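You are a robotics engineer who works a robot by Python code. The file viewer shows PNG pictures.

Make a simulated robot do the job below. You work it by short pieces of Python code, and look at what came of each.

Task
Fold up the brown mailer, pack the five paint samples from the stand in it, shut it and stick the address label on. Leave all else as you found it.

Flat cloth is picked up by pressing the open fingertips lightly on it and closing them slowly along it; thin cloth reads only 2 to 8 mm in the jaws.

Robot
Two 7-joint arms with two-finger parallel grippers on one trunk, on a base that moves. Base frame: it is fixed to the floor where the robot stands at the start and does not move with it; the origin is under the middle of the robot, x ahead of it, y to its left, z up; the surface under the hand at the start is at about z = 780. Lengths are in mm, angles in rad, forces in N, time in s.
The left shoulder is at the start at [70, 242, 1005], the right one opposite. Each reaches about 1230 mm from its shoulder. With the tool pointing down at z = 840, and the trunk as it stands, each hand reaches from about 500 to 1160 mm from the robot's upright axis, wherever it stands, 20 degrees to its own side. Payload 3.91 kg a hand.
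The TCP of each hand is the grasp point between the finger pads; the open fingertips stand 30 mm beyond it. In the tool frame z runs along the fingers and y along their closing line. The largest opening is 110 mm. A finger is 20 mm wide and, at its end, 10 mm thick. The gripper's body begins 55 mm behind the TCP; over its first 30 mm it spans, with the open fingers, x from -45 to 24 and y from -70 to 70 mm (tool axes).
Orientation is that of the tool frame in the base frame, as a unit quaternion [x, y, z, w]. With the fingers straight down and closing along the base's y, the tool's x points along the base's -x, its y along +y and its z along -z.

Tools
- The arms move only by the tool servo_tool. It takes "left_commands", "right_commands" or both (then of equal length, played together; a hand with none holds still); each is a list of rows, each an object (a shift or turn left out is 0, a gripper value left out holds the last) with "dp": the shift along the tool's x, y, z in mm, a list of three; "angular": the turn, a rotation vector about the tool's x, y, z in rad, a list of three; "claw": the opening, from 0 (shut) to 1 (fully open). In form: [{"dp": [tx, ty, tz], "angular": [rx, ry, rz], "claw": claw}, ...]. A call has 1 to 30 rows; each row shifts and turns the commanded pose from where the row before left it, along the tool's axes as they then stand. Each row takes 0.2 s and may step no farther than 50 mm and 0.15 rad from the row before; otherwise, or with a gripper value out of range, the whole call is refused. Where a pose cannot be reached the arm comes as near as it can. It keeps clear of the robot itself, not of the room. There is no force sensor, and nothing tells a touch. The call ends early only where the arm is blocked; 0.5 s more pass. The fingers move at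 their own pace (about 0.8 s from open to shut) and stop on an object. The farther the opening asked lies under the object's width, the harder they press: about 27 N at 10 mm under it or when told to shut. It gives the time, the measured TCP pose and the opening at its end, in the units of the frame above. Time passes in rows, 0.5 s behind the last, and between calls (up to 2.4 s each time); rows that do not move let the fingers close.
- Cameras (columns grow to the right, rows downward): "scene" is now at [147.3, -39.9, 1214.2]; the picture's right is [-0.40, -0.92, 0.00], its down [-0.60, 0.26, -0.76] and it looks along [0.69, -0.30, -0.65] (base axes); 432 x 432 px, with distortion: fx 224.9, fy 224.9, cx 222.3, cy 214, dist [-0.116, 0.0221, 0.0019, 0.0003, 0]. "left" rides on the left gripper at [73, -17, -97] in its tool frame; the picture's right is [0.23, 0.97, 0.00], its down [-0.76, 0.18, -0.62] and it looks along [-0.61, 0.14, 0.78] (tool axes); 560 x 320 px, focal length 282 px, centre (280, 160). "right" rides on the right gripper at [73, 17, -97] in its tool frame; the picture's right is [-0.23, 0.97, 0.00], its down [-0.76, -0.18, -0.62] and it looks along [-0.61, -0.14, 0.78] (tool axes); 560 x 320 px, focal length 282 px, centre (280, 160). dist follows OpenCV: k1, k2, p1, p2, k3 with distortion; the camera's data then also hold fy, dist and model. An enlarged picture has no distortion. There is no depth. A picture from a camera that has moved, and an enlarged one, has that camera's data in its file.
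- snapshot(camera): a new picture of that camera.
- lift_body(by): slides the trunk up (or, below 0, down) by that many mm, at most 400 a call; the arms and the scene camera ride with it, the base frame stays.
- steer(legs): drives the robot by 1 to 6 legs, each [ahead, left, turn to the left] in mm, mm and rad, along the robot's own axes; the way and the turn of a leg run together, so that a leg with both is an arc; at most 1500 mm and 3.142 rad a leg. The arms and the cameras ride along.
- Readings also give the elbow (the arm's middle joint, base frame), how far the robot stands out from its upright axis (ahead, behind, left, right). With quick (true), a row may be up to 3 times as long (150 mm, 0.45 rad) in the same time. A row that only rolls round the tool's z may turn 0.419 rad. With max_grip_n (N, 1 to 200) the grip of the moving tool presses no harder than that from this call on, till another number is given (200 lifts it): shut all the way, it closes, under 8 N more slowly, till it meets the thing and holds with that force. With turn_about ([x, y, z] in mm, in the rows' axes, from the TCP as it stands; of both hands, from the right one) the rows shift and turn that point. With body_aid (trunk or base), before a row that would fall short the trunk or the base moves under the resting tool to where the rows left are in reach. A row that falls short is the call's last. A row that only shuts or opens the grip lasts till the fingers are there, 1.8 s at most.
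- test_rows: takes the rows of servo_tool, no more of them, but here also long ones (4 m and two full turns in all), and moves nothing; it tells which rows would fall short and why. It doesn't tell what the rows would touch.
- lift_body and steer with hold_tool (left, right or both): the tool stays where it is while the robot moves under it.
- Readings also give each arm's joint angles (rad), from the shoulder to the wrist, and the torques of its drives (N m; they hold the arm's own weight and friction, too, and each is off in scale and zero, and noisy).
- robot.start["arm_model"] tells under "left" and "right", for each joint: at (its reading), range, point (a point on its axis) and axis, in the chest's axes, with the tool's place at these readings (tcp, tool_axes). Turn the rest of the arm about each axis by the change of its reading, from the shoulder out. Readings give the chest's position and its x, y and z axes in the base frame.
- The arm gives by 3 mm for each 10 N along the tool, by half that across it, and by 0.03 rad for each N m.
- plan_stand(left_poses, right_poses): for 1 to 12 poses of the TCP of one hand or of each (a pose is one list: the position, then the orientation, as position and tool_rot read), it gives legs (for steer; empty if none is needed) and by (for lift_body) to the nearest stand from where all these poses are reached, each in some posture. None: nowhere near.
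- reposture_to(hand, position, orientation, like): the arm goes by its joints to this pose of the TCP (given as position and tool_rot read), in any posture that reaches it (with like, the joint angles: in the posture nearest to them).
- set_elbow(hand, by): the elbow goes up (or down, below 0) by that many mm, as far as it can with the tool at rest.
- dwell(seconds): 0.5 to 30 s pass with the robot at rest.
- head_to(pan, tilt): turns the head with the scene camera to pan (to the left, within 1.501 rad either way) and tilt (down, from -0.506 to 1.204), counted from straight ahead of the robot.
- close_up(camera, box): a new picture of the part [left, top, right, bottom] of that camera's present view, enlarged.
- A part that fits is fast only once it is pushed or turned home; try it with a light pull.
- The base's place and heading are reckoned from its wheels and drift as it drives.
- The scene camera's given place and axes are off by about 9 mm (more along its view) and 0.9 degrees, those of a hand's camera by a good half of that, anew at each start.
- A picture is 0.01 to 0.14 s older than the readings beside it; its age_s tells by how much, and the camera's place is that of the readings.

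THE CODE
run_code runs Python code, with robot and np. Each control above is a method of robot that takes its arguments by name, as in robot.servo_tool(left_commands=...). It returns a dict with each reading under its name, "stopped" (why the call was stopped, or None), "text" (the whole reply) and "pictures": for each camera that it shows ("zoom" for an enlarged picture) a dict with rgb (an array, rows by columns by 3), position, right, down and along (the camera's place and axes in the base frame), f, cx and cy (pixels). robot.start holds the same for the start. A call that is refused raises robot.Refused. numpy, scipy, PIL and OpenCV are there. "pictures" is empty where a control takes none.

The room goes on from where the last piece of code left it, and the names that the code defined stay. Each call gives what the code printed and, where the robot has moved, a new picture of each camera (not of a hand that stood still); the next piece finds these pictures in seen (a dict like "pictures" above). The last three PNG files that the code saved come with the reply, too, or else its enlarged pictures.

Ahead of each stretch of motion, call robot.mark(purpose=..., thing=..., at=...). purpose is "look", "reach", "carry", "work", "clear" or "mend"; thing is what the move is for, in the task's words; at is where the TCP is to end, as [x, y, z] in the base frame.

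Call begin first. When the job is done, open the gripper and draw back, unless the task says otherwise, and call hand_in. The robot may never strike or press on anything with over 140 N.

Request:
begin()

```text
The code runs in /workdir/runs/start0.
t: 0.0
left_position: [632.0, 110.3, 1077.4]
left_tool_rot: [0.0, 1.0, 0.001, 0.0]
left_width: 110.2
left_joint angles: [1.635, 0.658, -1.094, 1.997, -1.3, 2.011, -1.731]
left_joint torques: [44.82, -0.96, 16.13, -2.37, -0.03, -0.29, -0.1]
left_elbow: [517.3, 545.7, 1050.7]
right_position: [644.1, -452.4, 1016.3]
right_tool_rot: [0.001, 1.0, 0.0, 0.0]
right_width: 110.1
right_joint angles: [1.424, 1.211, -0.97, 1.976, -1.435, 2.012, -2.365]
right_joint torques: [28.64, 7.72, 16.59, -1.59, -0.18, -0.13, 0.14]
right_elbow: [291.0, -741.0, 997.2]
trunk travel left (down, up): [-450.0, 490.0]
robot x, y, heading: [-1.1, -3.1, 0.006]
stands out: [712.0, 270.0, 637.0, 833.0]
chest position: [9.8, -2.8, 1004.1]
chest axes: [[1.0, 0.0, -0.0087], [0.0, 1.0, 0.0021], [0.0087, -0.0021, 1.0]]
head pan, tilt: [-0.407, 0.705]
at 0 s; pictures: scene, right, left
```

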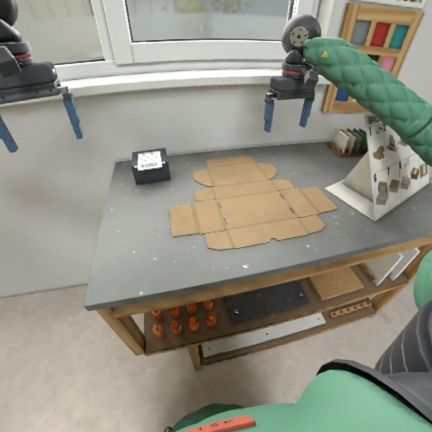

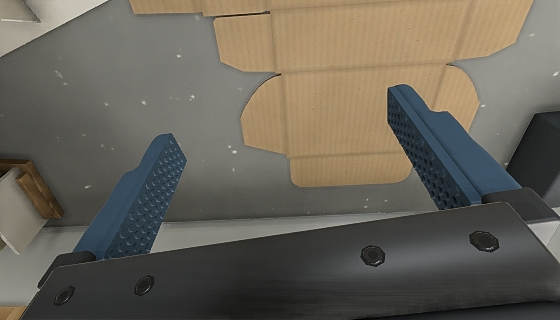

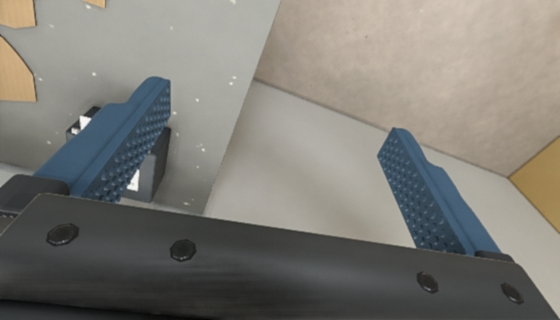

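```python
from PIL import Image
import os
print(os.getcwd())
print({k:(v if k not in('pictures','arm_model') else None) for k,v in robot.start.items()})
print(robot.start['arm_model'])
for k,p in robot.start['pictures'].items(): print(k,{a:b for a,b in p.items() if a!='rgb'})
def cu(cam,box,name=None):
    r=robot.close_up(camera=cam,box=box)
    p=r['pictures']['zoom']
    print({a:b for a,b in p.items() if a!='rgb'}, p['rgb'].shape)
    if name: Image.fromarray(p['rgb']).save(name)
    return p
a=cu('scene',[160,120,345,280],'a.png')
b=cu('scene',[320,105,432,230],'b.png')
c=cu('scene',[115,130,190,200],'c.png')
```

```text
/workdir/runs/start0
{'stopped': None, 'text': 't: 0.0\nleft_position: [632.0, 110.3, 1077.4]\nleft_tool_rot: [0.0, 1.0, 0.001, 0.0]\nleft_width: 110.2\nleft_joint angles: [1.635, 0.658, -1.094, 1.997, -1.3, 2.011, -1.731]\nleft_joint torques: [44.82, -0.96, 16.13, -2.37, -0.03, -0.29, -0.1]\nleft_elbow: [517.3, 545.7, 1050.7]\nright_position: [644.1, -452.4, 1016.3]\nright_tool_rot: [0.001, 1.0, 0.0, 0.0]\nright_width: 110.1\nright_joint angles: [1.424, 1.211, -0.97, 1.976, -1.435, 2.012, -2.365]\nright_joint torques: [28.64, 7.72, 16.59, -1.59, -0.18, -0.13, 0.14]\nright_elbow: [291.0, -741.0, 997.2]\ntrunk travel left (down, up): [-450.0, 490.0]\nrobot x, y, heading: [-1.1, -3.1, 0.006]\nstands out: [712.0, 270.0, 637.0, 833.0]\nchest position: [9.8, -2.8, 1004.1]\nchest axes: [[1.0, 0.0, -0.0087], [0.0, 1.0, 0.0021], [0.0087, -0.0021, 1.0]]\nhead pan, tilt: [-0.407, 0.705]', 't': 0.0, 'left_position': [632.0, 110.3, 1077.4], 'left_tool_rot': [0.0, 1.0, 0.001, 0.0], 'left_width': 110.2, 'left_joint angles': [1.635, 0.658, -1.094, 1.997, -1.3, 2.011, -1.731], 'left_joint torques': [44.82, -0.96, 16.13, -2.37, -0.03, -0.29, -0.1], 'left_elbow': [517.3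, 545.7, 1050.7], 'right_position': [644.1, -452.4, 1016.3], 'right_tool_rot': [0.001, 1.0, 0.0, 0.0], 'right_width': 110.1, 'right_joint angles': [1.424, 1.211, -0.97, 1.976, -1.435, 2.012, -2.365], 'right_joint torques': [28.64, 7.72, 16.59, -1.59, -0.18, -0.13, 0.14], 'right_elbow': [291.0, -741.0, 997.2], 'trunk travel left (down, up)': [-450.0, 490.0], 'robot x, y, heading': [-1.1, -3.1, 0.006], 'stands out': [712.0, 270.0, 637.0, 833.0], 'chest position': [9.8, -2.8, 1004.1], 'chest axes': [[1.0, 0.0, -0.0087], [0.0, 1.0, 0.0021], [0.0087, -0.0021, 1.0]], 'head pan, tilt': [-0.407, 0.705], 'pictures': None, 'arm_model': None}
{'left': {'at': [1.63485, 0.65816, -1.0945, 1.99648, -1.2994, 2.01044, -1.73067], 'range': [[-1.15192, 2.96706], [-0.40143, 2.56563], [-2.56563, 2.56563], [0.03491, 2.51327], [-2.86234, 2.86234], [-2.00713, 2.00713], [-3.00197, 3.00197]], 'point': [[61.3, 158.0, 0.9], [61.3, 244.6, 0.8], [189.3, 343.9, 9.9], [506.9, 549.4, 49.6], [563.4, 416.8, 128.0], [610.1, 114.0, 274.2], [611.0, 113.8, 219.2]], 'axis': [[0.0, -1.0, 0.0021], [-0.0727, 0.0021, 0.9974], [-0.7891, -0.6117, -0.0562], [0.3443, -0.3646, -0.8652], [-0.1376, 0.892, -0.4306], [0.987, 0.1598, 0.0156], [-0.0163, 0.003, 0.9999]], 'slides': [False, False, False, False, False, False, False], 'tcp': [613.2, 113.4, 84.2], 'tool_axes': [[-0.9999, -0.0006, -0.0163], [-0.0006, 1.0, -0.003], [0.0163, -0.003, -0.9999]]}, 'right': {'at': [1.42384, 1.21161, -0.9697, 1.97484, -1.43553, 2.01167, -2.36492], 'range': [[-1.15192, 2.96706], [-0.40143, 2.56563], [-2.56563, 2.56563], [0.03491, 2.51327], [-2.86234, 2.86234], [-2.00713, 2.00713], [-3.00197, 3.00197]], 'point': [[61.3, -153.8, 1.6], [61.3, -240.4, 1.8], [117.8, -392.3, -5.8], [280.9, -735.9, -6.6], [407.0, -662.1, 67.9], [623.5, -446.3, 215.5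], [624.4, -446.5, 160.5]], 'axis': [[0.0, -1.0, 0.0021], [-0.1379, -0.0021, -0.9904], [0.3482, -0.9363, -0.0465], [-0.4106, -0.1969, 0.8903], [0.6379, 0.6356, 0.4348], [-0.7009, 0.7131, -0.014], [0.0163, -0.0037, -0.9999]], 'slides': [False, False, False, False, False, False, False], 'tcp': [626.6, -447.0, 25.6], 'tool_axes': [[-0.9999, -0.0003, -0.0163], [-0.0002, 1.0, -0.0037], [0.0163, -0.0037, -0.9999]]}}
scene {'position': array([ 147.3,  -39.9, 1214.2]), 'right': array([-0.3951, -0.9186,  0.0015]), 'down': array([-0.6018,  0.2576, -0.756 ]), 'along': array([ 0.6941, -0.2996, -0.6546]), 'f': 224.9, 'cx': 222.3, 'cy': 214.0, 'fy': 224.9, 'dist': array([-0.116 ,  0.0221,  0.0019,  0.0003,  0.    ]), 'model': 'radial', 'age_s': 0.097}
right {'position': array([ 571.2, -433.9, 1114.9]), 'right': array([0.2261, 0.9741, 0.0014]), 'down': array([ 0.763 , -0.178 ,  0.6214]), 'along': array([ 0.6056, -0.1395, -0.7835]), 'f': 282.2, 'cx': 280.0, 'cy': 160.0, 'age_s': 0.103}
left {'position': array([ 558.4,   91.5, 1175. ]), 'right': array([-2.276e-01,  9.737e-01,  4.000e-04]), 'down': array([0.7625, 0.178 , 0.622 ]), 'along': array([ 0.6056,  0.1419, -0.783 ]), 'f': 282.2, 'cx': 280.0, 'cy': 160.0, 'age_s': 0.113}
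{'position': array([ 147.3,  -39.9, 1214.2]), 'right': array([-0.3951, -0.9186,  0.0015]), 'down': array([-0.6018,  0.2576, -0.756 ]), 'along': array([ 0.6941, -0.2996, -0.6546]), 'f': 499.7, 'cx': 142.9, 'cy': 250.4, 'age_s': 0.097} (432, 432, 3)
{'position': array([ 147.3,  -39.9, 1214.2]), 'right': array([-0.3951, -0.9186,  0.0015]), 'down': array([-0.6018,  0.2576, -0.756 ]), 'along': array([ 0.6941, -0.2996, -0.6546]), 'f': 683.3, 'cx': -298.7, 'cy': 379.4, 'age_s': 0.097} (432, 432, 3)
{'position': array([ 147.3,  -39.9, 1214.2]), 'right': array([-0.3951, -0.9186,  0.0015]), 'down': array([-0.6018,  0.2576, -0.756 ]), 'along': array([ 0.6941, -0.2996, -0.6546]), 'f': 1214.8, 'cx': 607.0, 'cy': 491.9, 'age_s': 0.097} (432, 432, 3)
at 0 s; pictures: a.png, b.png, c.png
```

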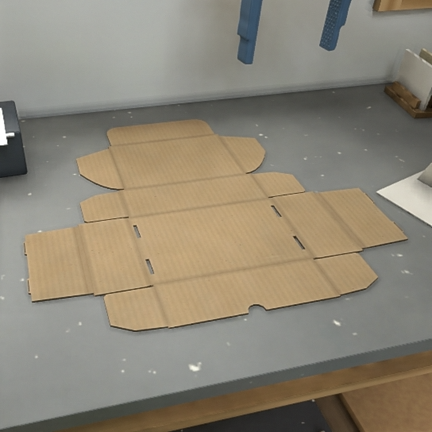

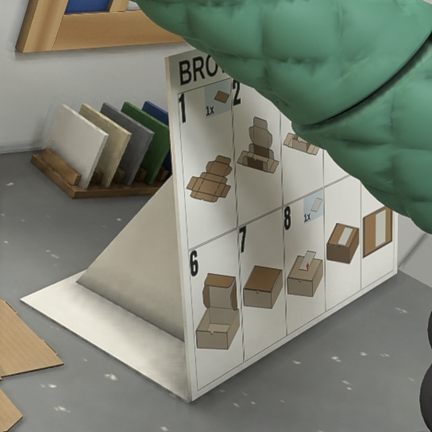

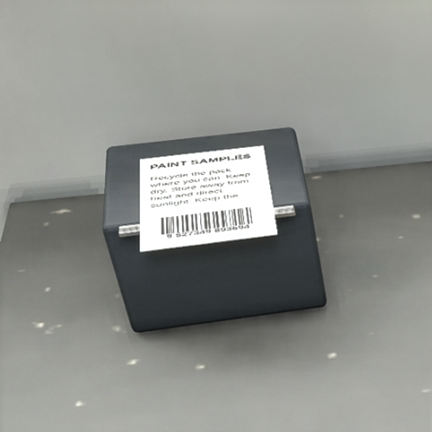

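```python
a=cu('scene',[362,110,432,180],'a.png')
b=cu('scene',[365,155,432,222],'b.png')
c=cu('scene',[325,115,380,170],'c.png')
```

```text
{'position': array([ 147.3,  -39.9, 1214.2]), 'right': array([-0.3951, -0.9186,  0.0015]), 'down': array([-0.6018,  0.2576, -0.756 ]), 'along': array([ 0.6941, -0.2996, -0.6546]), 'f': 1060.4, 'cx': -692.0, 'cy': 580.9, 'age_s': 0.097} (432, 432, 3)
{'position': array([ 147.3,  -39.9, 1214.2]), 'right': array([-0.3951, -0.9186,  0.0015]), 'down': array([-0.6018,  0.2576, -0.756 ]), 'along': array([ 0.6941, -0.2996, -0.6546]), 'f': 1145.3, 'cx': -762.3, 'cy': 364.2, 'age_s': 0.097} (432, 432, 3)
{'position': array([ 147.3,  -39.9, 1214.2]), 'right': array([-0.3951, -0.9186,  0.0015]), 'down': array([-0.6018,  0.2576, -0.756 ]), 'along': array([ 0.6941, -0.2996, -0.6546]), 'f': 1478.6, 'cx': -695.7, 'cy': 720.6, 'age_s': 0.097} (432, 432, 3)
at 0 s; pictures: a.png, b.png, c.png
```

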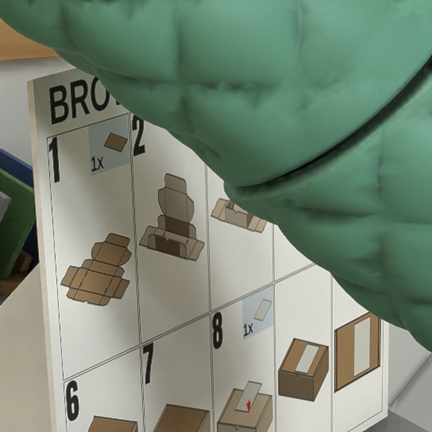

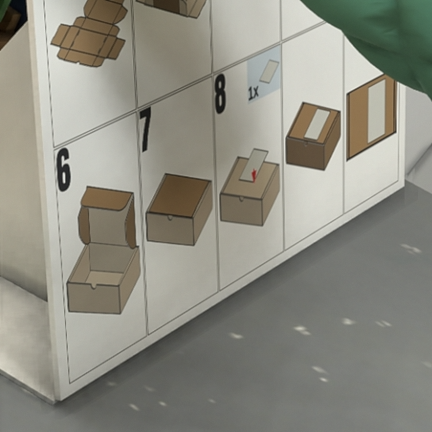

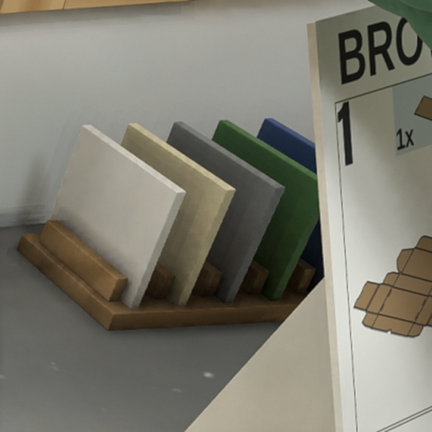

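```python
import cv2
from scipy.spatial.transform import Rotation as Rot
def ray(p,u,v):
    if 'dist' in p and p.get('dist') is not None:
        K=np.array([[p['f'],0,p['cx']],[0,p.get('fy',p['f']),p['cy']],[0,0,1]])
        xy=cv2.undistortPoints(np.array([[[u,v]]],float),K,np.array(p['dist'],float))[0,0]
    else: xy=((u-p['cx'])/p['f'],(v-p['cy'])/p['f'])
    d=np.array(p['along'])+xy[0]*np.array(p['right'])+xy[1]*np.array(p['down'])
    return np.array(p['position'],float),d/np.linalg.norm(d)
def onz(p,u,v,z=780):
    o,d=ray(p,u,v); return o+d*(z-o[2])/d[2]
def proj(p,P):
    P=np.atleast_2d(np.array(P,float))-p['position']
    x=P@p['right']/(P@p['along']); y=P@p['down']/(P@p['along'])
    if 'dist' in p and p.get('dist') is not None:
        k1,k2,p1,p2,k3=p['dist']; r2=x*x+y*y; f=1+k1*r2+k2*r2*r2+k3*r2**3
        x,y=x*f+2*p1*x*y+p2*(r2+2*x*x), y*f+p1*(r2+2*y*y)+2*p2*x*y
    return np.stack([x*p['f']+p['cx'],y*p.get('fy',p['f'])+p['cy']],1)
def ortho(ps,x0,x1,y0,y1,z=780,s=2.0):
    # top view: up = +x, left = +y
    if isinstance(ps,dict): ps=[ps]
    H=int((x1-x0)*s);W=int((y1-y0)*s)
    X=x1-(np.arange(H)+.5)/s;Y=y1-(np.arange(W)+.5)/s
    XX,YY=np.meshgrid(X,Y,indexing='ij')
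    P=np.stack([XX.ravel(),YY.ravel(),np.full(XX.size,z)],1)
    out=np.zeros((H,W,3),np.uint8)
    for p in ps:
        uv=proj(p,P).astype(np.float32)
        mx=uv[:,0].reshape(H,W)-.5;my=uv[:,1].reshape(H,W)-.5
        im=cv2.remap(p['rgb'],mx,my,cv2.INTER_CUBIC)
        m=(mx>1)&(mx<p['rgb'].shape[1]-2)&(my>1)&(my<p['rgb'].shape[0]-2)
        out[m]=im[m]
    return out
def grid(im,x0,x1,y0,y1,s=2.0,st=50):
    im=im.copy()
    for x in range(int(np.ceil(x0/st))*st,int(x1)+1,st):
        r=int((x1-x)*s); cv2.line(im,(0,r),(12,r),(255,0,0),1); cv2.putText(im,str(x),(14,r+4),0,0.4,(255,255,0),1)
        for y in range(int(np.ceil(y0/st))*st,int(y1)+1,st):
            c=int((y1-y)*s); cv2.circle(im,(c,r),1,(255,0,0),-1)
    for y in range(int(np.ceil(y0/st))*st,int(y1)+1,st):
        c=int((y1-y)*s); cv2.putText(im,str(y),(c-15,12),0,0.4,(255,255,0),1)
    return im
def save(im,n): Image.fromarray(im).save(n)
def cuq(cam,box):
    return robot.close_up(camera=cam,box=box)['pictures']['zoom']
S0=[cuq('scene',[x,y,x+72,y+72]) for x in (160,220,280) for y in (140,200)]
im=ortho(S0,400,900,-620,-40)
save(grid(im,400,900,-620,-40),'a.png')
R0=[cuq('right',[x,y,x+175,y+100]) for x in (120,260,385) for y in (0,95)]
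print(R0[0]['rgb'].shape)
im=ortho(R0,400,900,-620,-40)
save(grid(im,400,900,-620,-40),'b.png')
```

```text
(320, 560, 3)
at 0 s; pictures: a.png, b.png
```

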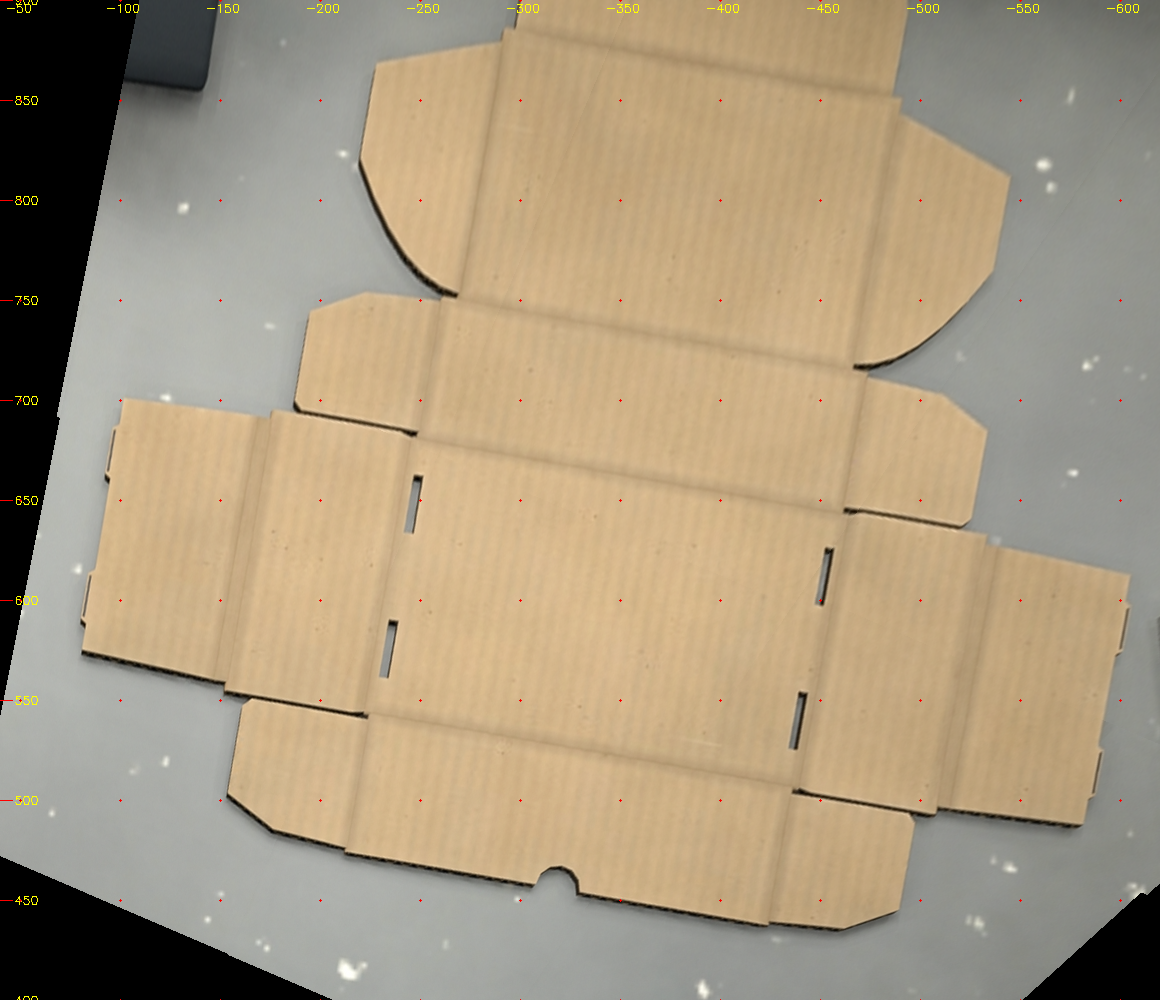

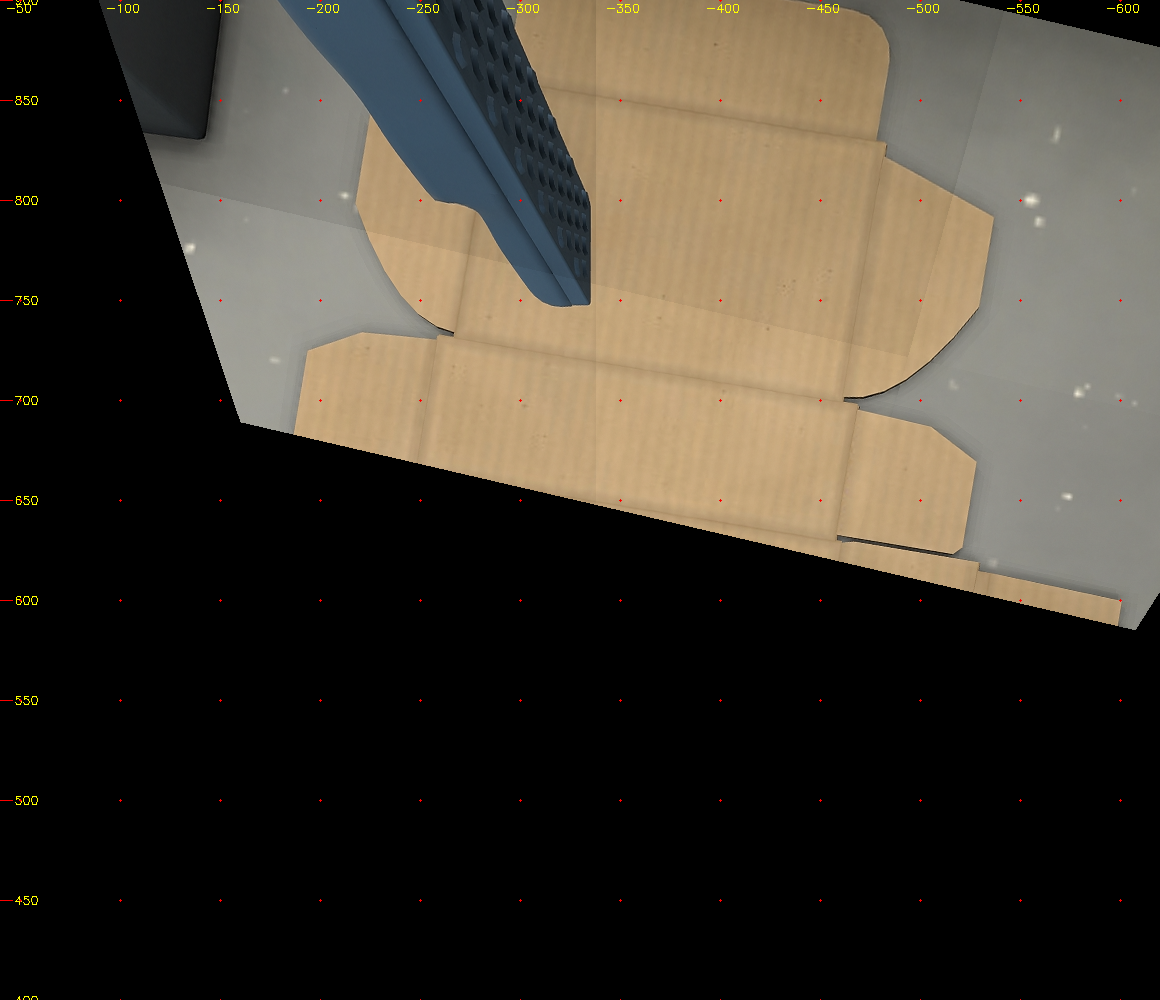

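```python
sc=robot.snapshot(camera='scene')['pictures']['scene']
im=ortho(sc,250,1200,-1300,200,s=0.8)
save(grid(im,250,1200,-1300,200,s=0.8,st=100),'a.png')
save(cv2.resize(sc['rgb'],None,fx=2.5,fy=2.5,interpolation=cv2.INTER_CUBIC),'b.png')
for n,(u,v) in dict(cardbl=(374.5,221),cardbase=(325,188),cardbr=(429,184),tabfl=(85,305),tabbl=(115,162),tabfr=(432,232)).items(): print(n,onz(sc,u,v).round())
o,d=ray(sc,365.5,117); B=onz(sc,374.5,221)
for z in (900,950,1000,1050): print(z,onz(sc,365.5,117,z).round())
L0=cuq('left',[0,0,280,160]); L1=cuq('left',[0,80,280,240])
im=ortho([L0,L1],550,1050,-400,100,s=1.6)
save(grid(im,550,1050,-400,100,s=1.6),'c.png')
```

```text
cardbl [ 399. -647.  780.]
cardbase [ 594. -626.  780.]
cardbr [  455. -1065.   780.]
tabfl [454. 141. 780.]
tabbl [1094.   45.  780.]
tabfr [ 289. -781.  780.]
900 [  880. -1132.   900.]
950 [ 763. -958.  950.]
1000 [ 647. -784. 1000.]
1050 [ 530. -611. 1050.]
at 0 s; pictures: a.png, b.png, c.png
```

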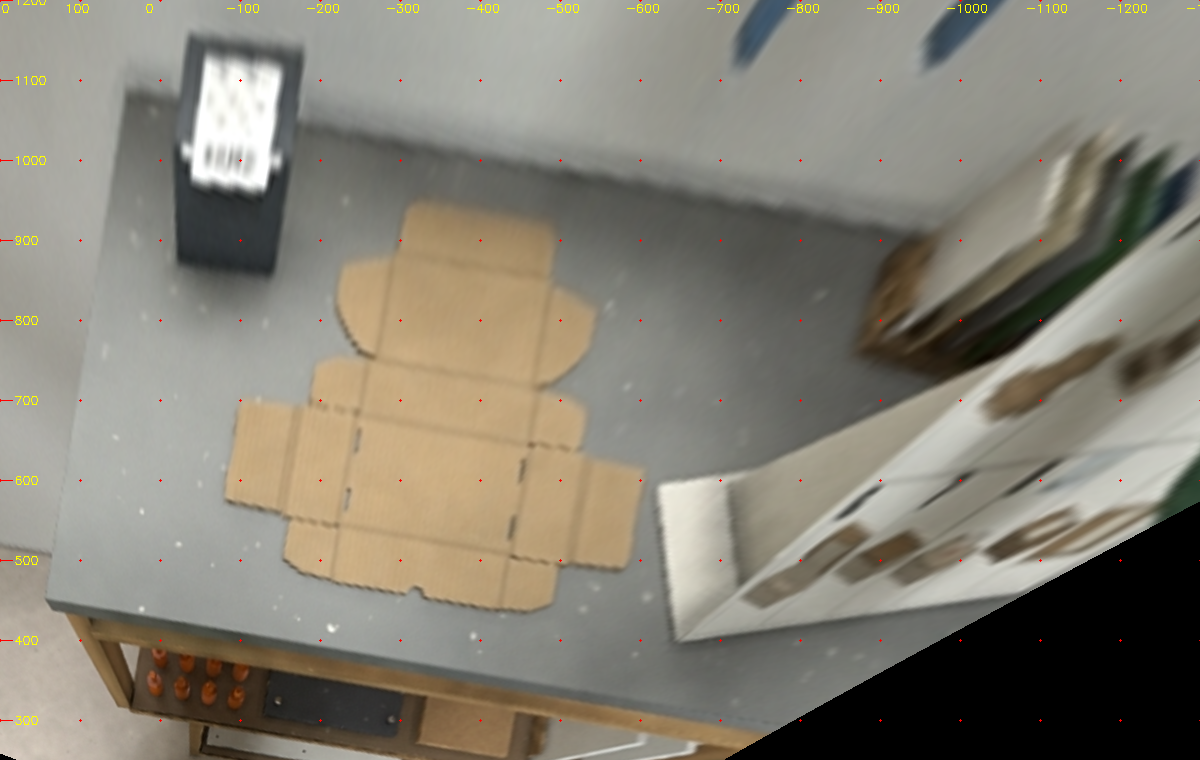

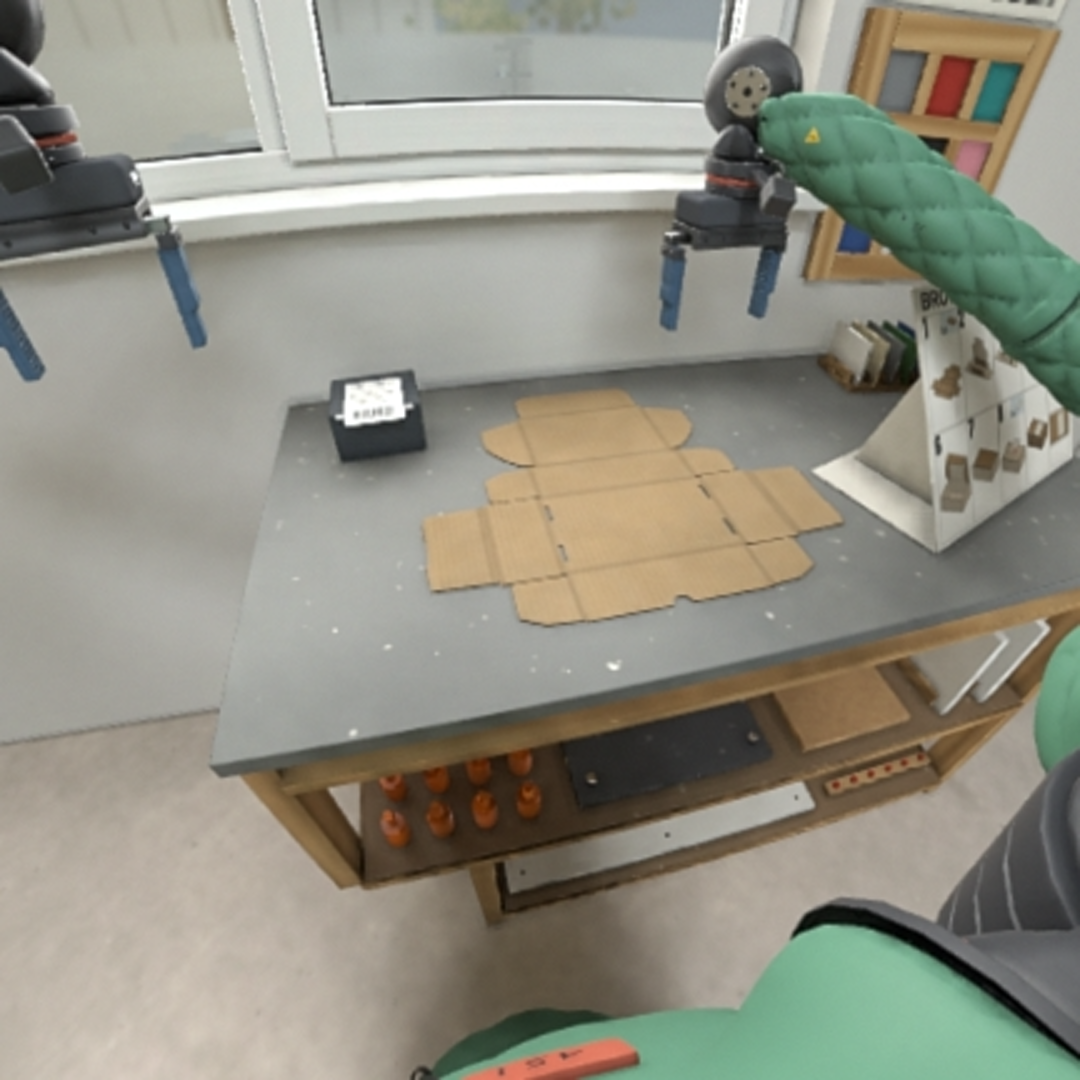

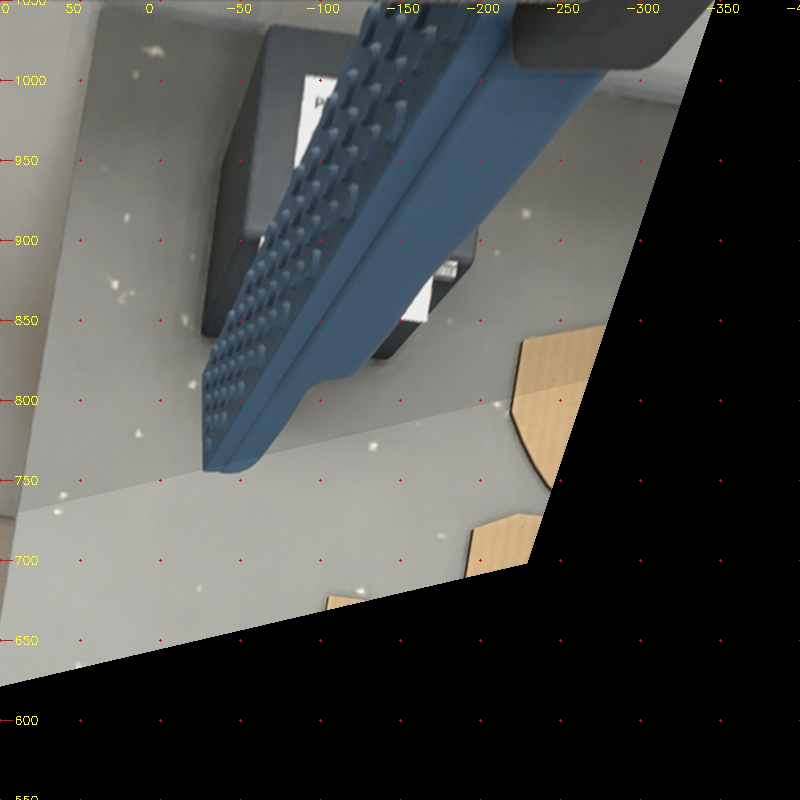

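```python
def mosaic(ps,n,cols=2):
    ims=[p['rgb'] if isinstance(p,dict) else p for p in ps]
    while len(ims)%cols: ims.append(np.zeros_like(ims[0]))
    save(np.vstack([np.hstack(ims[i:i+cols]) for i in range(0,len(ims),cols)]),n)
mosaic([cuq('scene',b) for b in ([164,195,214,245],[200,215,250,265],[290,180,340,230],[188,152,238,202])],'a.png')
mosaic([cuq('scene',b) for b in ([255,70,325,140],[262,10,332,80],[30,75,100,145],[0,20,90,110])],'b.png')
mosaic([cuq('right',b) for b in ([70,120,245,220],[360,70,535,170],[200,0,375,100],[200,90,375,190])],'c.png')
```

```text
at 0 s; pictures: a.png, b.png, c.png
```

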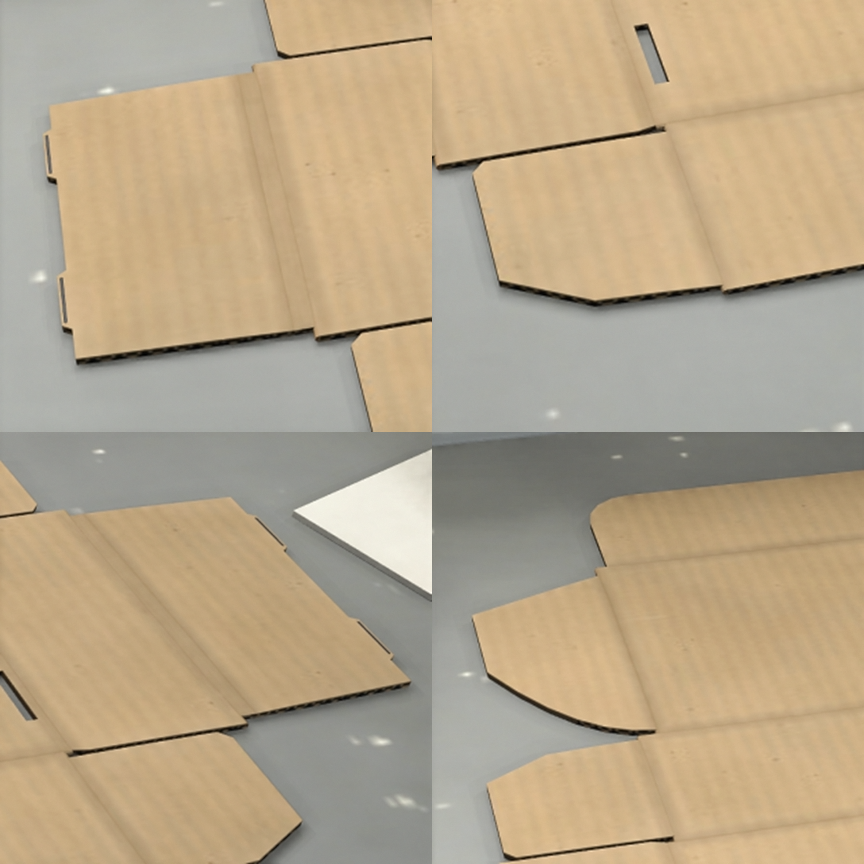

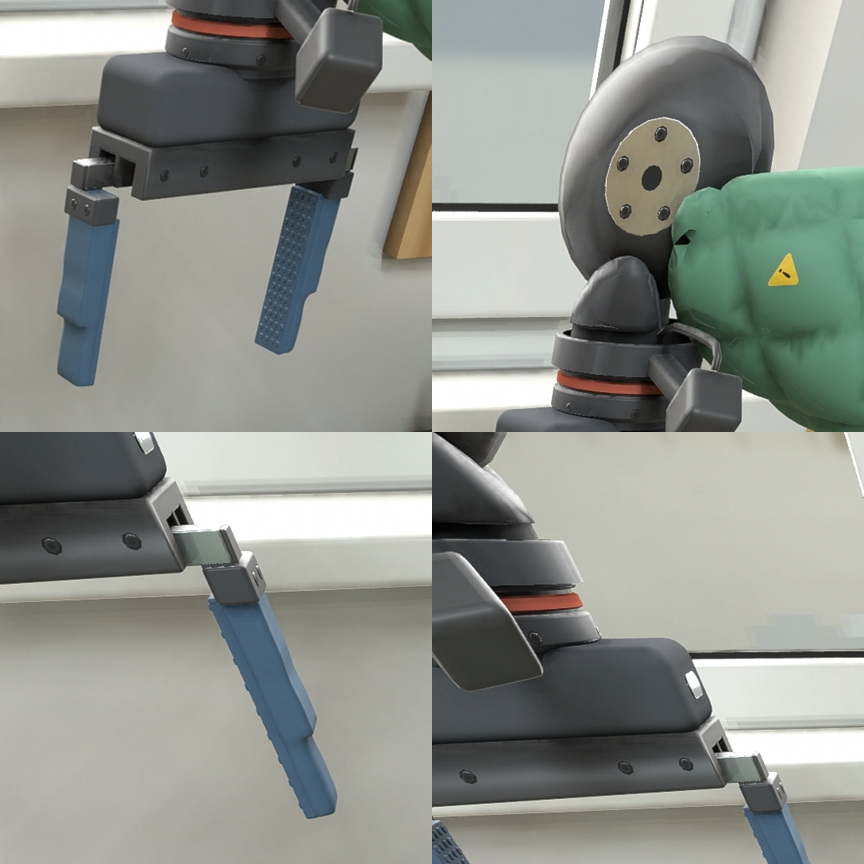

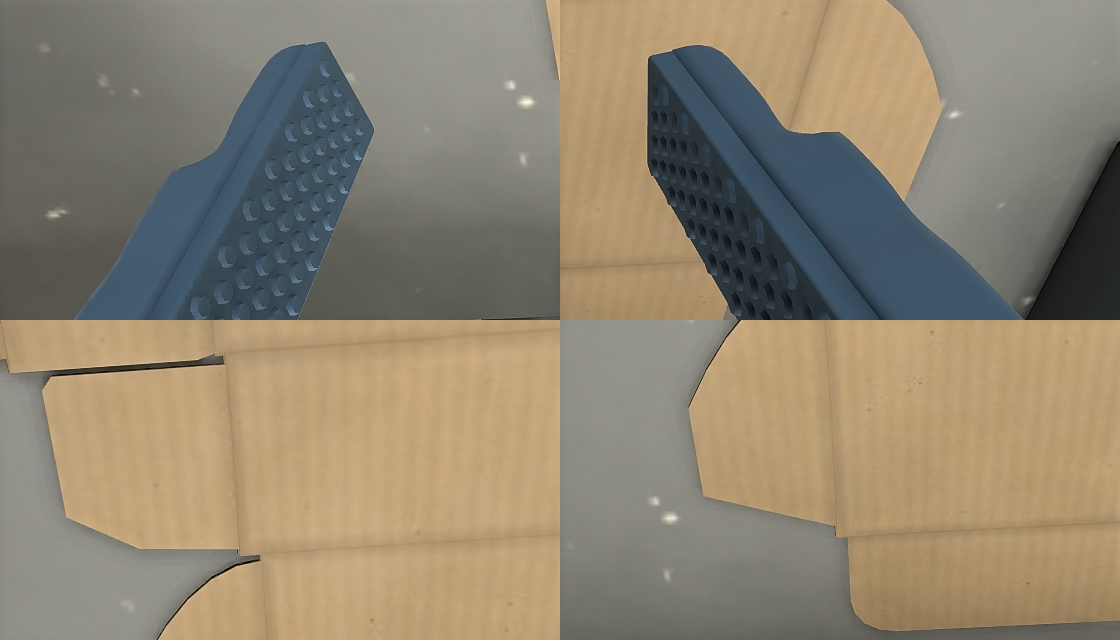

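```python
from scipy.optimize import least_squares
AM=robot.start['arm_model']
def fk(h,q,chest=None,CA=None):
    m=AM[h]; R=np.eye(3); t=np.zeros(3); pts=[]
    for i in range(7):
        p=np.array(m['point'][i]); a=np.array(m['axis'][i]); a=a/np.linalg.norm(a)
        pts.append(R@p+t)
        Ri=Rot.from_rotvec(a*(q[i]-m['at'][i])).as_matrix()
        t=R@(p-Ri@p)+t; R=R@Ri
    tcp=R@np.array(m['tcp'])+t; TA=R@np.array(m['tool_axes']).T
    pts=np.array(pts)
    if chest is not None:
        CA=np.eye(3) if CA is None else np.array(CA).T
        return CA@tcp+chest, CA@TA, pts@CA.T+chest
    return tcp,TA,pts
def ik(h,P,Rm,q0,chest,CA=None,w=3.0):
    lo,hi=np.array(AM[h]['range']).T
    q0=np.clip(q0,lo+1e-3,hi-1e-3)
    def f(q):
        t,R,_=fk(h,q,chest,CA)
        return np.r_[t-P,200*Rot.from_matrix(R@Rm.T).as_rotvec(),w*(q-q0)]
    s=least_squares(f,q0,bounds=(lo,hi))
    return s.x,np.linalg.norm(s.fun[:6])
def Rdown(az):  # camera (tool x) azimuth in deg, fingers down
    a=np.radians(az); x=np.array([np.cos(a),np.sin(a),0]); z=np.array([0,0,-1.]); return np.stack([x,np.cross(z,x),z],1)
np.set_printoptions(precision=2,suppress=True,linewidth=160)
for dz in (150,300,400):
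  for X in (560,680):
    ch=np.array([10,0,1004.+dz])
    for (dx,y,az) in [(0,-200,180),(-90,-70,90),(0,-60,180),(200,-100,180)]:
        q=np.array(AM['right']['at']); P0=np.array([640,-450,1016.+dz]); P1=np.array([X+dx,y,812.])
        for s in np.linspace(0,1,8)[1:]:
            q,e=ik('right',P0+(P1-P0)*s,Rdown(180+(az-180)*s),q,ch)
        pts=fk('right',q,ch)[2]
        print(dz,X,dx,y,az,'err %.1f'%e,q,'elbow',pts[3].round())
```

```text
150 560 0 -200 180 err 0.0 [ 1.01  0.95 -1.28  2.26 -1.92  1.63 -1.9 ] elbow [ 367. -662.  985.]
150 560 -90 -70 90 err 0.0 [ 0.96  0.7  -1.32  2.37 -2.01  1.78 -0.  ] elbow [ 436. -562.  916.]
150 560 0 -60 180 err 0.0 [ 1.05  0.67 -1.34  2.19 -1.95  1.71 -1.69] elbow [ 465. -548.  945.]
150 560 200 -100 180 err 0.0 [ 1.13  0.62 -1.29  1.76 -1.91  1.65 -2.06] elbow [ 495. -524.  972.]
150 680 0 -200 180 err 0.0 [ 1.07  0.85 -1.26  1.99 -1.89  1.63 -2.06] elbow [ 414. -624.  984.]
150 680 -90 -70 90 err 0.0 [ 1.02  0.67 -1.28  2.14 -1.96  1.74 -0.2 ] elbow [ 458. -548.  934.]
150 680 0 -60 180 err 0.0 [ 1.1   0.61 -1.31  1.93 -1.92  1.68 -1.89] elbow [ 491. -522.  960.]
150 680 200 -100 180 err 0.0 [ 1.19  0.49 -1.28  1.43 -1.91  1.62 -2.26] elbow [ 536. -463.  987.]
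300 560 0 -200 180 err 0.0 [ 0.84  0.91 -1.38  2.11 -2.14  1.46 -1.95] elbow [ 346. -647. 1075.]
300 560 -90 -70 90 err 0.0 [ 0.73  0.7  -1.37  2.22 -2.28  1.65 -0.14] elbow [ 370. -560.  987.]
300 560 0 -60 180 err 0.0 [ 0.88  0.66 -1.43  2.05 -2.17  1.56 -1.78] elbow [ 426. -542. 1027.]
300 560 200 -100 180 err 0.0 [ 0.99  0.58 -1.35  1.64 -2.05  1.49 -2.12] elbow [ 473. -507. 1058.]
300 680 0 -200 180 err 0.0 [ 0.92  0.81 -1.34  1.86 -2.06  1.46 -2.11] elbow [ 397. -607. 1074.]
300 680 -90 -70 90 err 0.0 [ 0.82  0.65 -1.31  2.   -2.19  1.61 -0.31] elbow [ 411. -538. 1006.]
300 680 0 -60 180 err 0.0 [ 0.96  0.58 -1.39  1.8  -2.09  1.53 -1.96] elbow [ 462. -509. 1043.]
300 680 200 -100 180 err 0.0 [ 1.06  0.44 -1.33  1.29 -2.    1.46 -2.32] elbow [ 519. -439. 1073.]
400 560 0 -200 180 err 0.0 [ 0.75  0.86 -1.42  1.98 -2.24  1.35 -1.99] elbow [ 337. -628. 1136.]
400 560 -90 -70 90 err 0.0 [ 0.61  0.67 -1.38  2.08 -2.42  1.54 -0.23] elbow [ 334. -550. 1046.]
400 560 0 -60 180 err 0.0 [ 0.79  0.63 -1.47  1.92 -2.28  1.45 -1.84] elbow [ 403. -528. 1087.]
400 560 200 -100 180 err 0.0 [ 0.91  0.53 -1.39  1.5  -2.12  1.38 -2.17] elbow [ 460. -484. 1118.]
400 680 0 -200 180 err 0.0 [ 0.84  0.76 -1.38  1.73 -2.14  1.34 -2.15] elbow [ 389. -585. 1134.]
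400 680 -90 -70 90 err 0.0 [ 0.71  0.61 -1.33  1.87 -2.3   1.5  -0.37] elbow [ 383. -522. 1063.]
400 680 0 -60 180 err 0.0 [ 0.87  0.55 -1.42  1.67 -2.18  1.41 -2.01] elbow [ 445. -490. 1103.]
400 680 200 -100 180 err 0.0 [ 0.99  0.38 -1.36  1.14 -2.05  1.34 -2.38] elbow [ 508. -409. 1133.]
at 0 s; pictures: none, as the robot has not moved
```

```python
def tiles(cam,x0,y0,x1,y1,w):
    h=w if cam=='scene' else w*320/560
    nx=max(1,int(np.ceil((x1-x0-w)/(w*0.85)))+1); ny=max(1,int(np.ceil((y1-y0-h)/(h*0.85)))+1)
    return [cuq(cam,[float(x),float(y),float(x+w),float(y+h)]) for x in np.linspace(x0,x1-w,nx) for y in np.linspace(y0,y1-h,ny)]
CAL0=dict(scene=tiles('scene',90,130,350,310,72),left=tiles('left',0,0,280,210,140),right=tiles('right',40,0,560,220,140))
robot.mark(purpose='reach',thing='brown mailer',at=[632,110,1427])
r=robot.lift_body(by=350); print(r['text'])
```

```text
t: 4.7
left_position: [633.6, 108.5, 1426.1]
left_tool_rot: [0.0, 1.0, 0.001, -0.001]
left_width: 110.2
left_joint angles: [1.632, 0.66, -1.091, 2.002, -1.297, 2.012, -1.726]
left_joint torques: [45.93, 0.12, 16.08, -2.57, 0.01, -0.13, -0.05]
left_elbow: [517.8, 548.8, 1400.4]
right_position: [645.6, -452.1, 1364.3]
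right_tool_rot: [0.001, 1.0, 0.001, -0.001]
right_width: 110.1
right_joint angles: [1.415, 1.213, -0.96, 1.979, -1.433, 2.014, -2.361]
right_joint torques: [28.2, 7.19, 15.68, -1.73, 0.03, -0.17, 0.15]
right_elbow: [287.7, -737.0, 1340.6]
trunk travel left (down, up): [-800.0, 140.0]
robot x, y, heading: [-1.1, -3.1, 0.006]
stands out: [713.0, 270.0, 637.0, 835.0]
chest position: [12.3, -3.4, 1353.8]
chest axes: [[1.0, 0.0, -0.0091], [0.0, 1.0, 0.0022], [0.0091, -0.0022, 1.0]]
head pan, tilt: [-0.407, 0.705]
at 5 s; pictures: scene, right, left, 076_zoom.png, 077_zoom.png, 078_zoom.png
```

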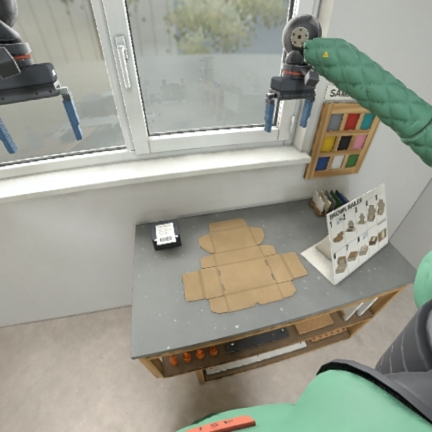

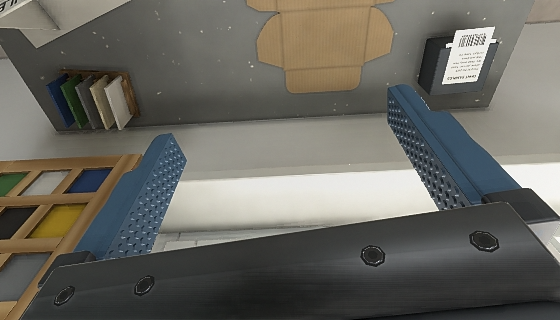

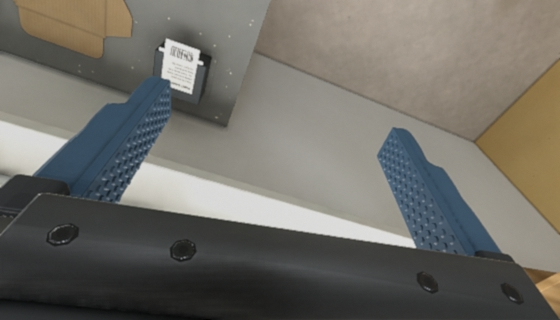

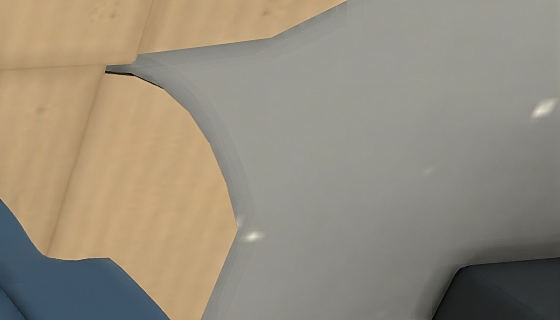

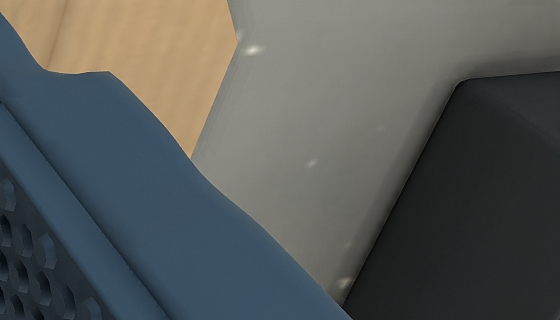

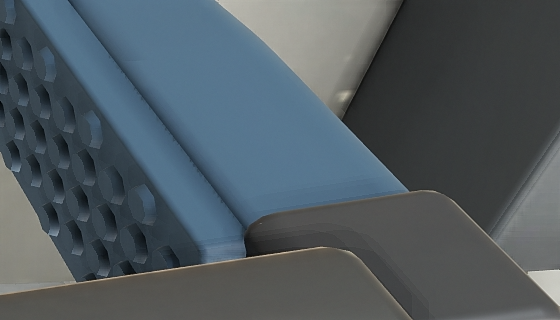

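```python
CAL1=dict(scene=tiles('scene',130,185,400,345,72),left=tiles('left',0,0,280,130,140),right=tiles('right',0,0,540,150,140))
# rectify the card
cs=[cuq('scene',b) for b in ([322,180,397,255],[322,215,397,290])]
mosaic([cv2.resize(c['rgb'],None,fx=1.6,fy=1.6,interpolation=cv2.INTER_CUBIC) for c in cs],'a.png')
mosaic([cuq('right',b) for b in ([25,55,165,135],[390,20,530,100])]+[cuq('left',[110,25,250,105]),cuq('right',[0,0,140,80])],'b.png')
mosaic([cuq('scene',b) for b in ([305,180,355,230],[142,210,192,260],[305,80,395,170],[325,185,365,225])],'c.png')
```

```text
at 5 s; pictures: a.png, b.png, c.png
```

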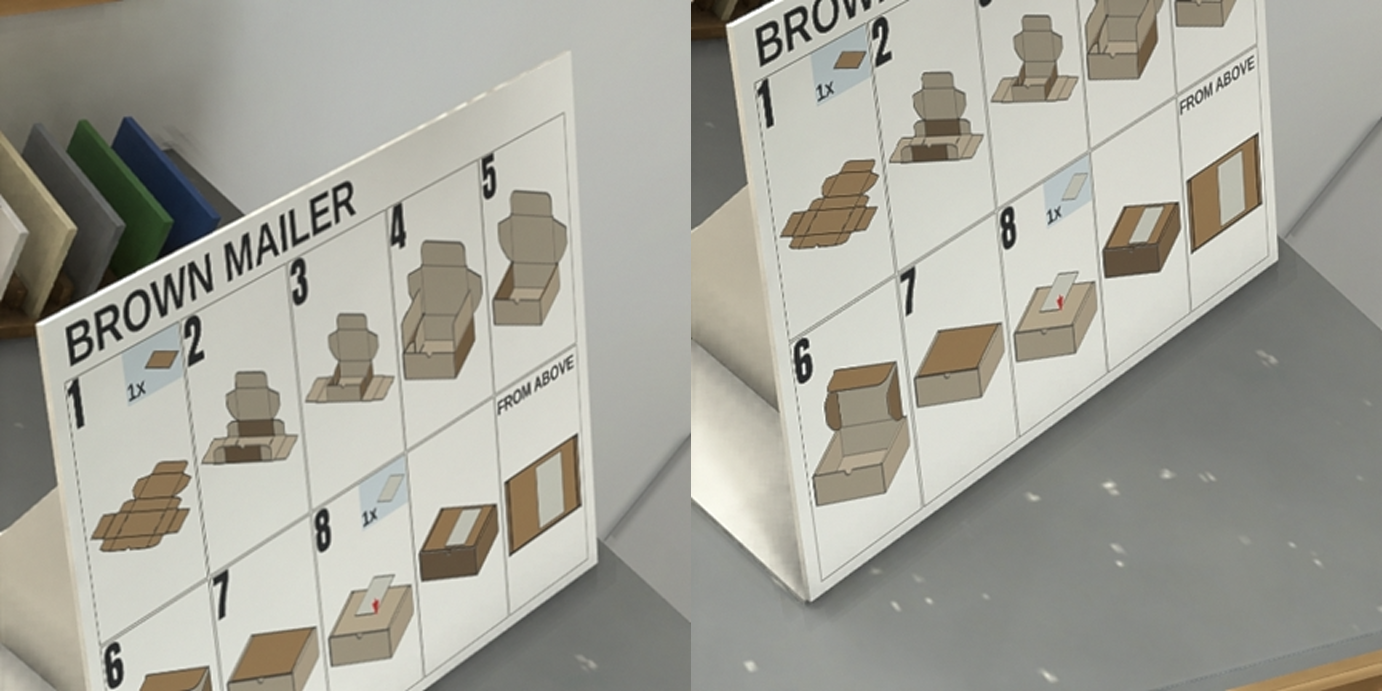

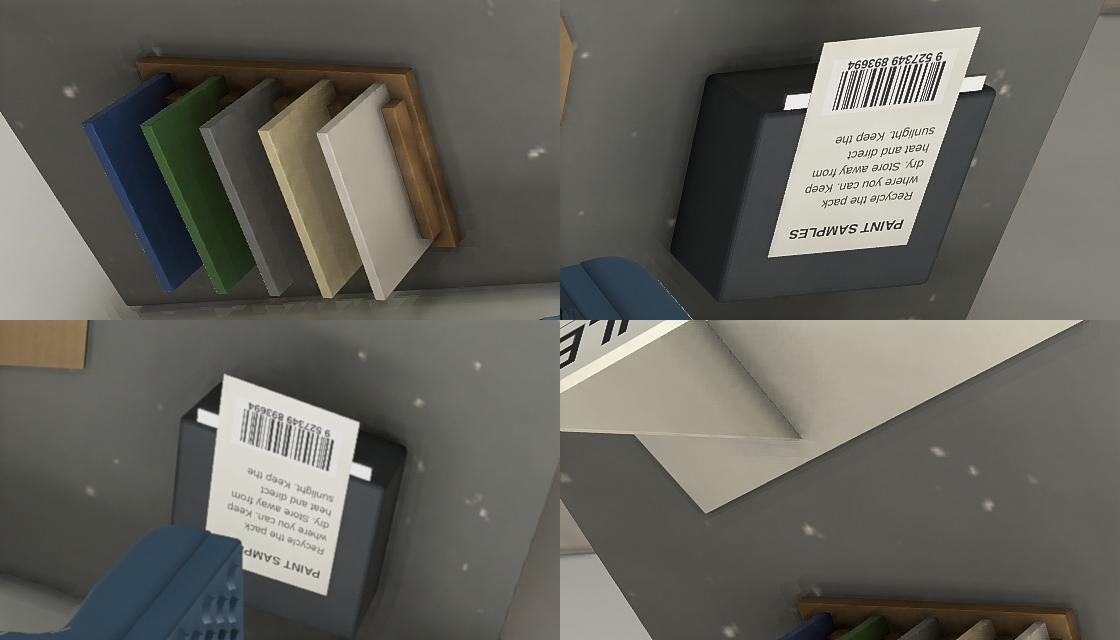

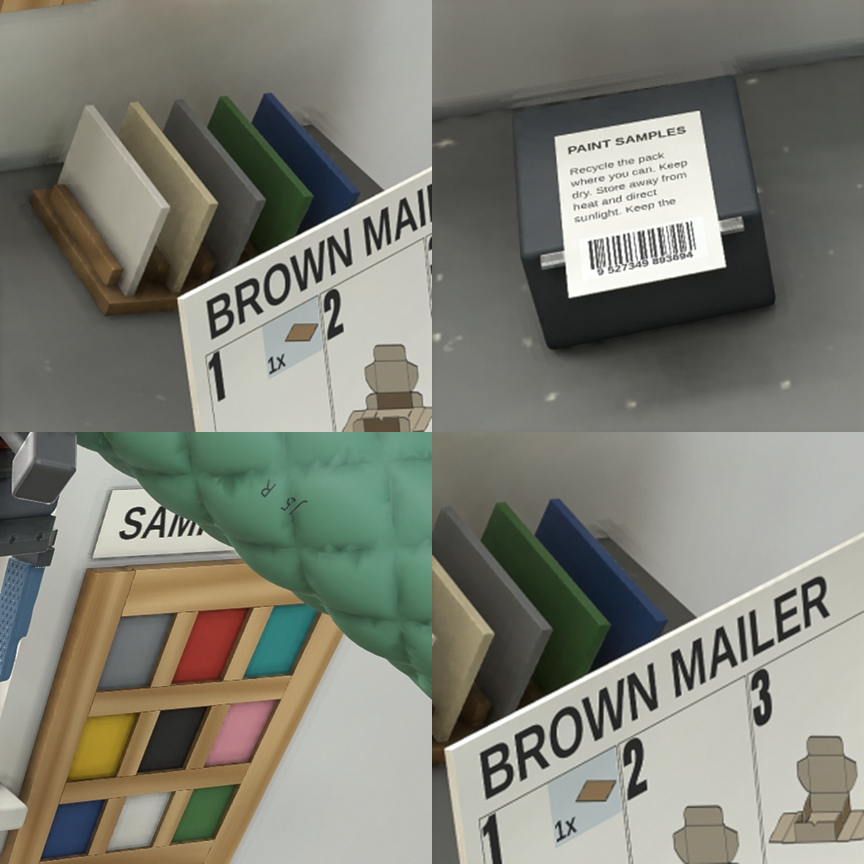

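```python
c=cuq('scene',[318,178,398,290])
print(c['rgb'].shape)
save(cv2.resize(c['rgb'],None,fx=2,fy=2,interpolation=cv2.INTER_CUBIC),'a.png')
c2=cuq('scene',[362,215,398,255])
save(cv2.resize(c2['rgb'],None,fx=2,fy=2,interpolation=cv2.INTER_CUBIC),'b.png')
```

```text
(432, 432, 3)
at 5 s; pictures: a.png, b.png
```

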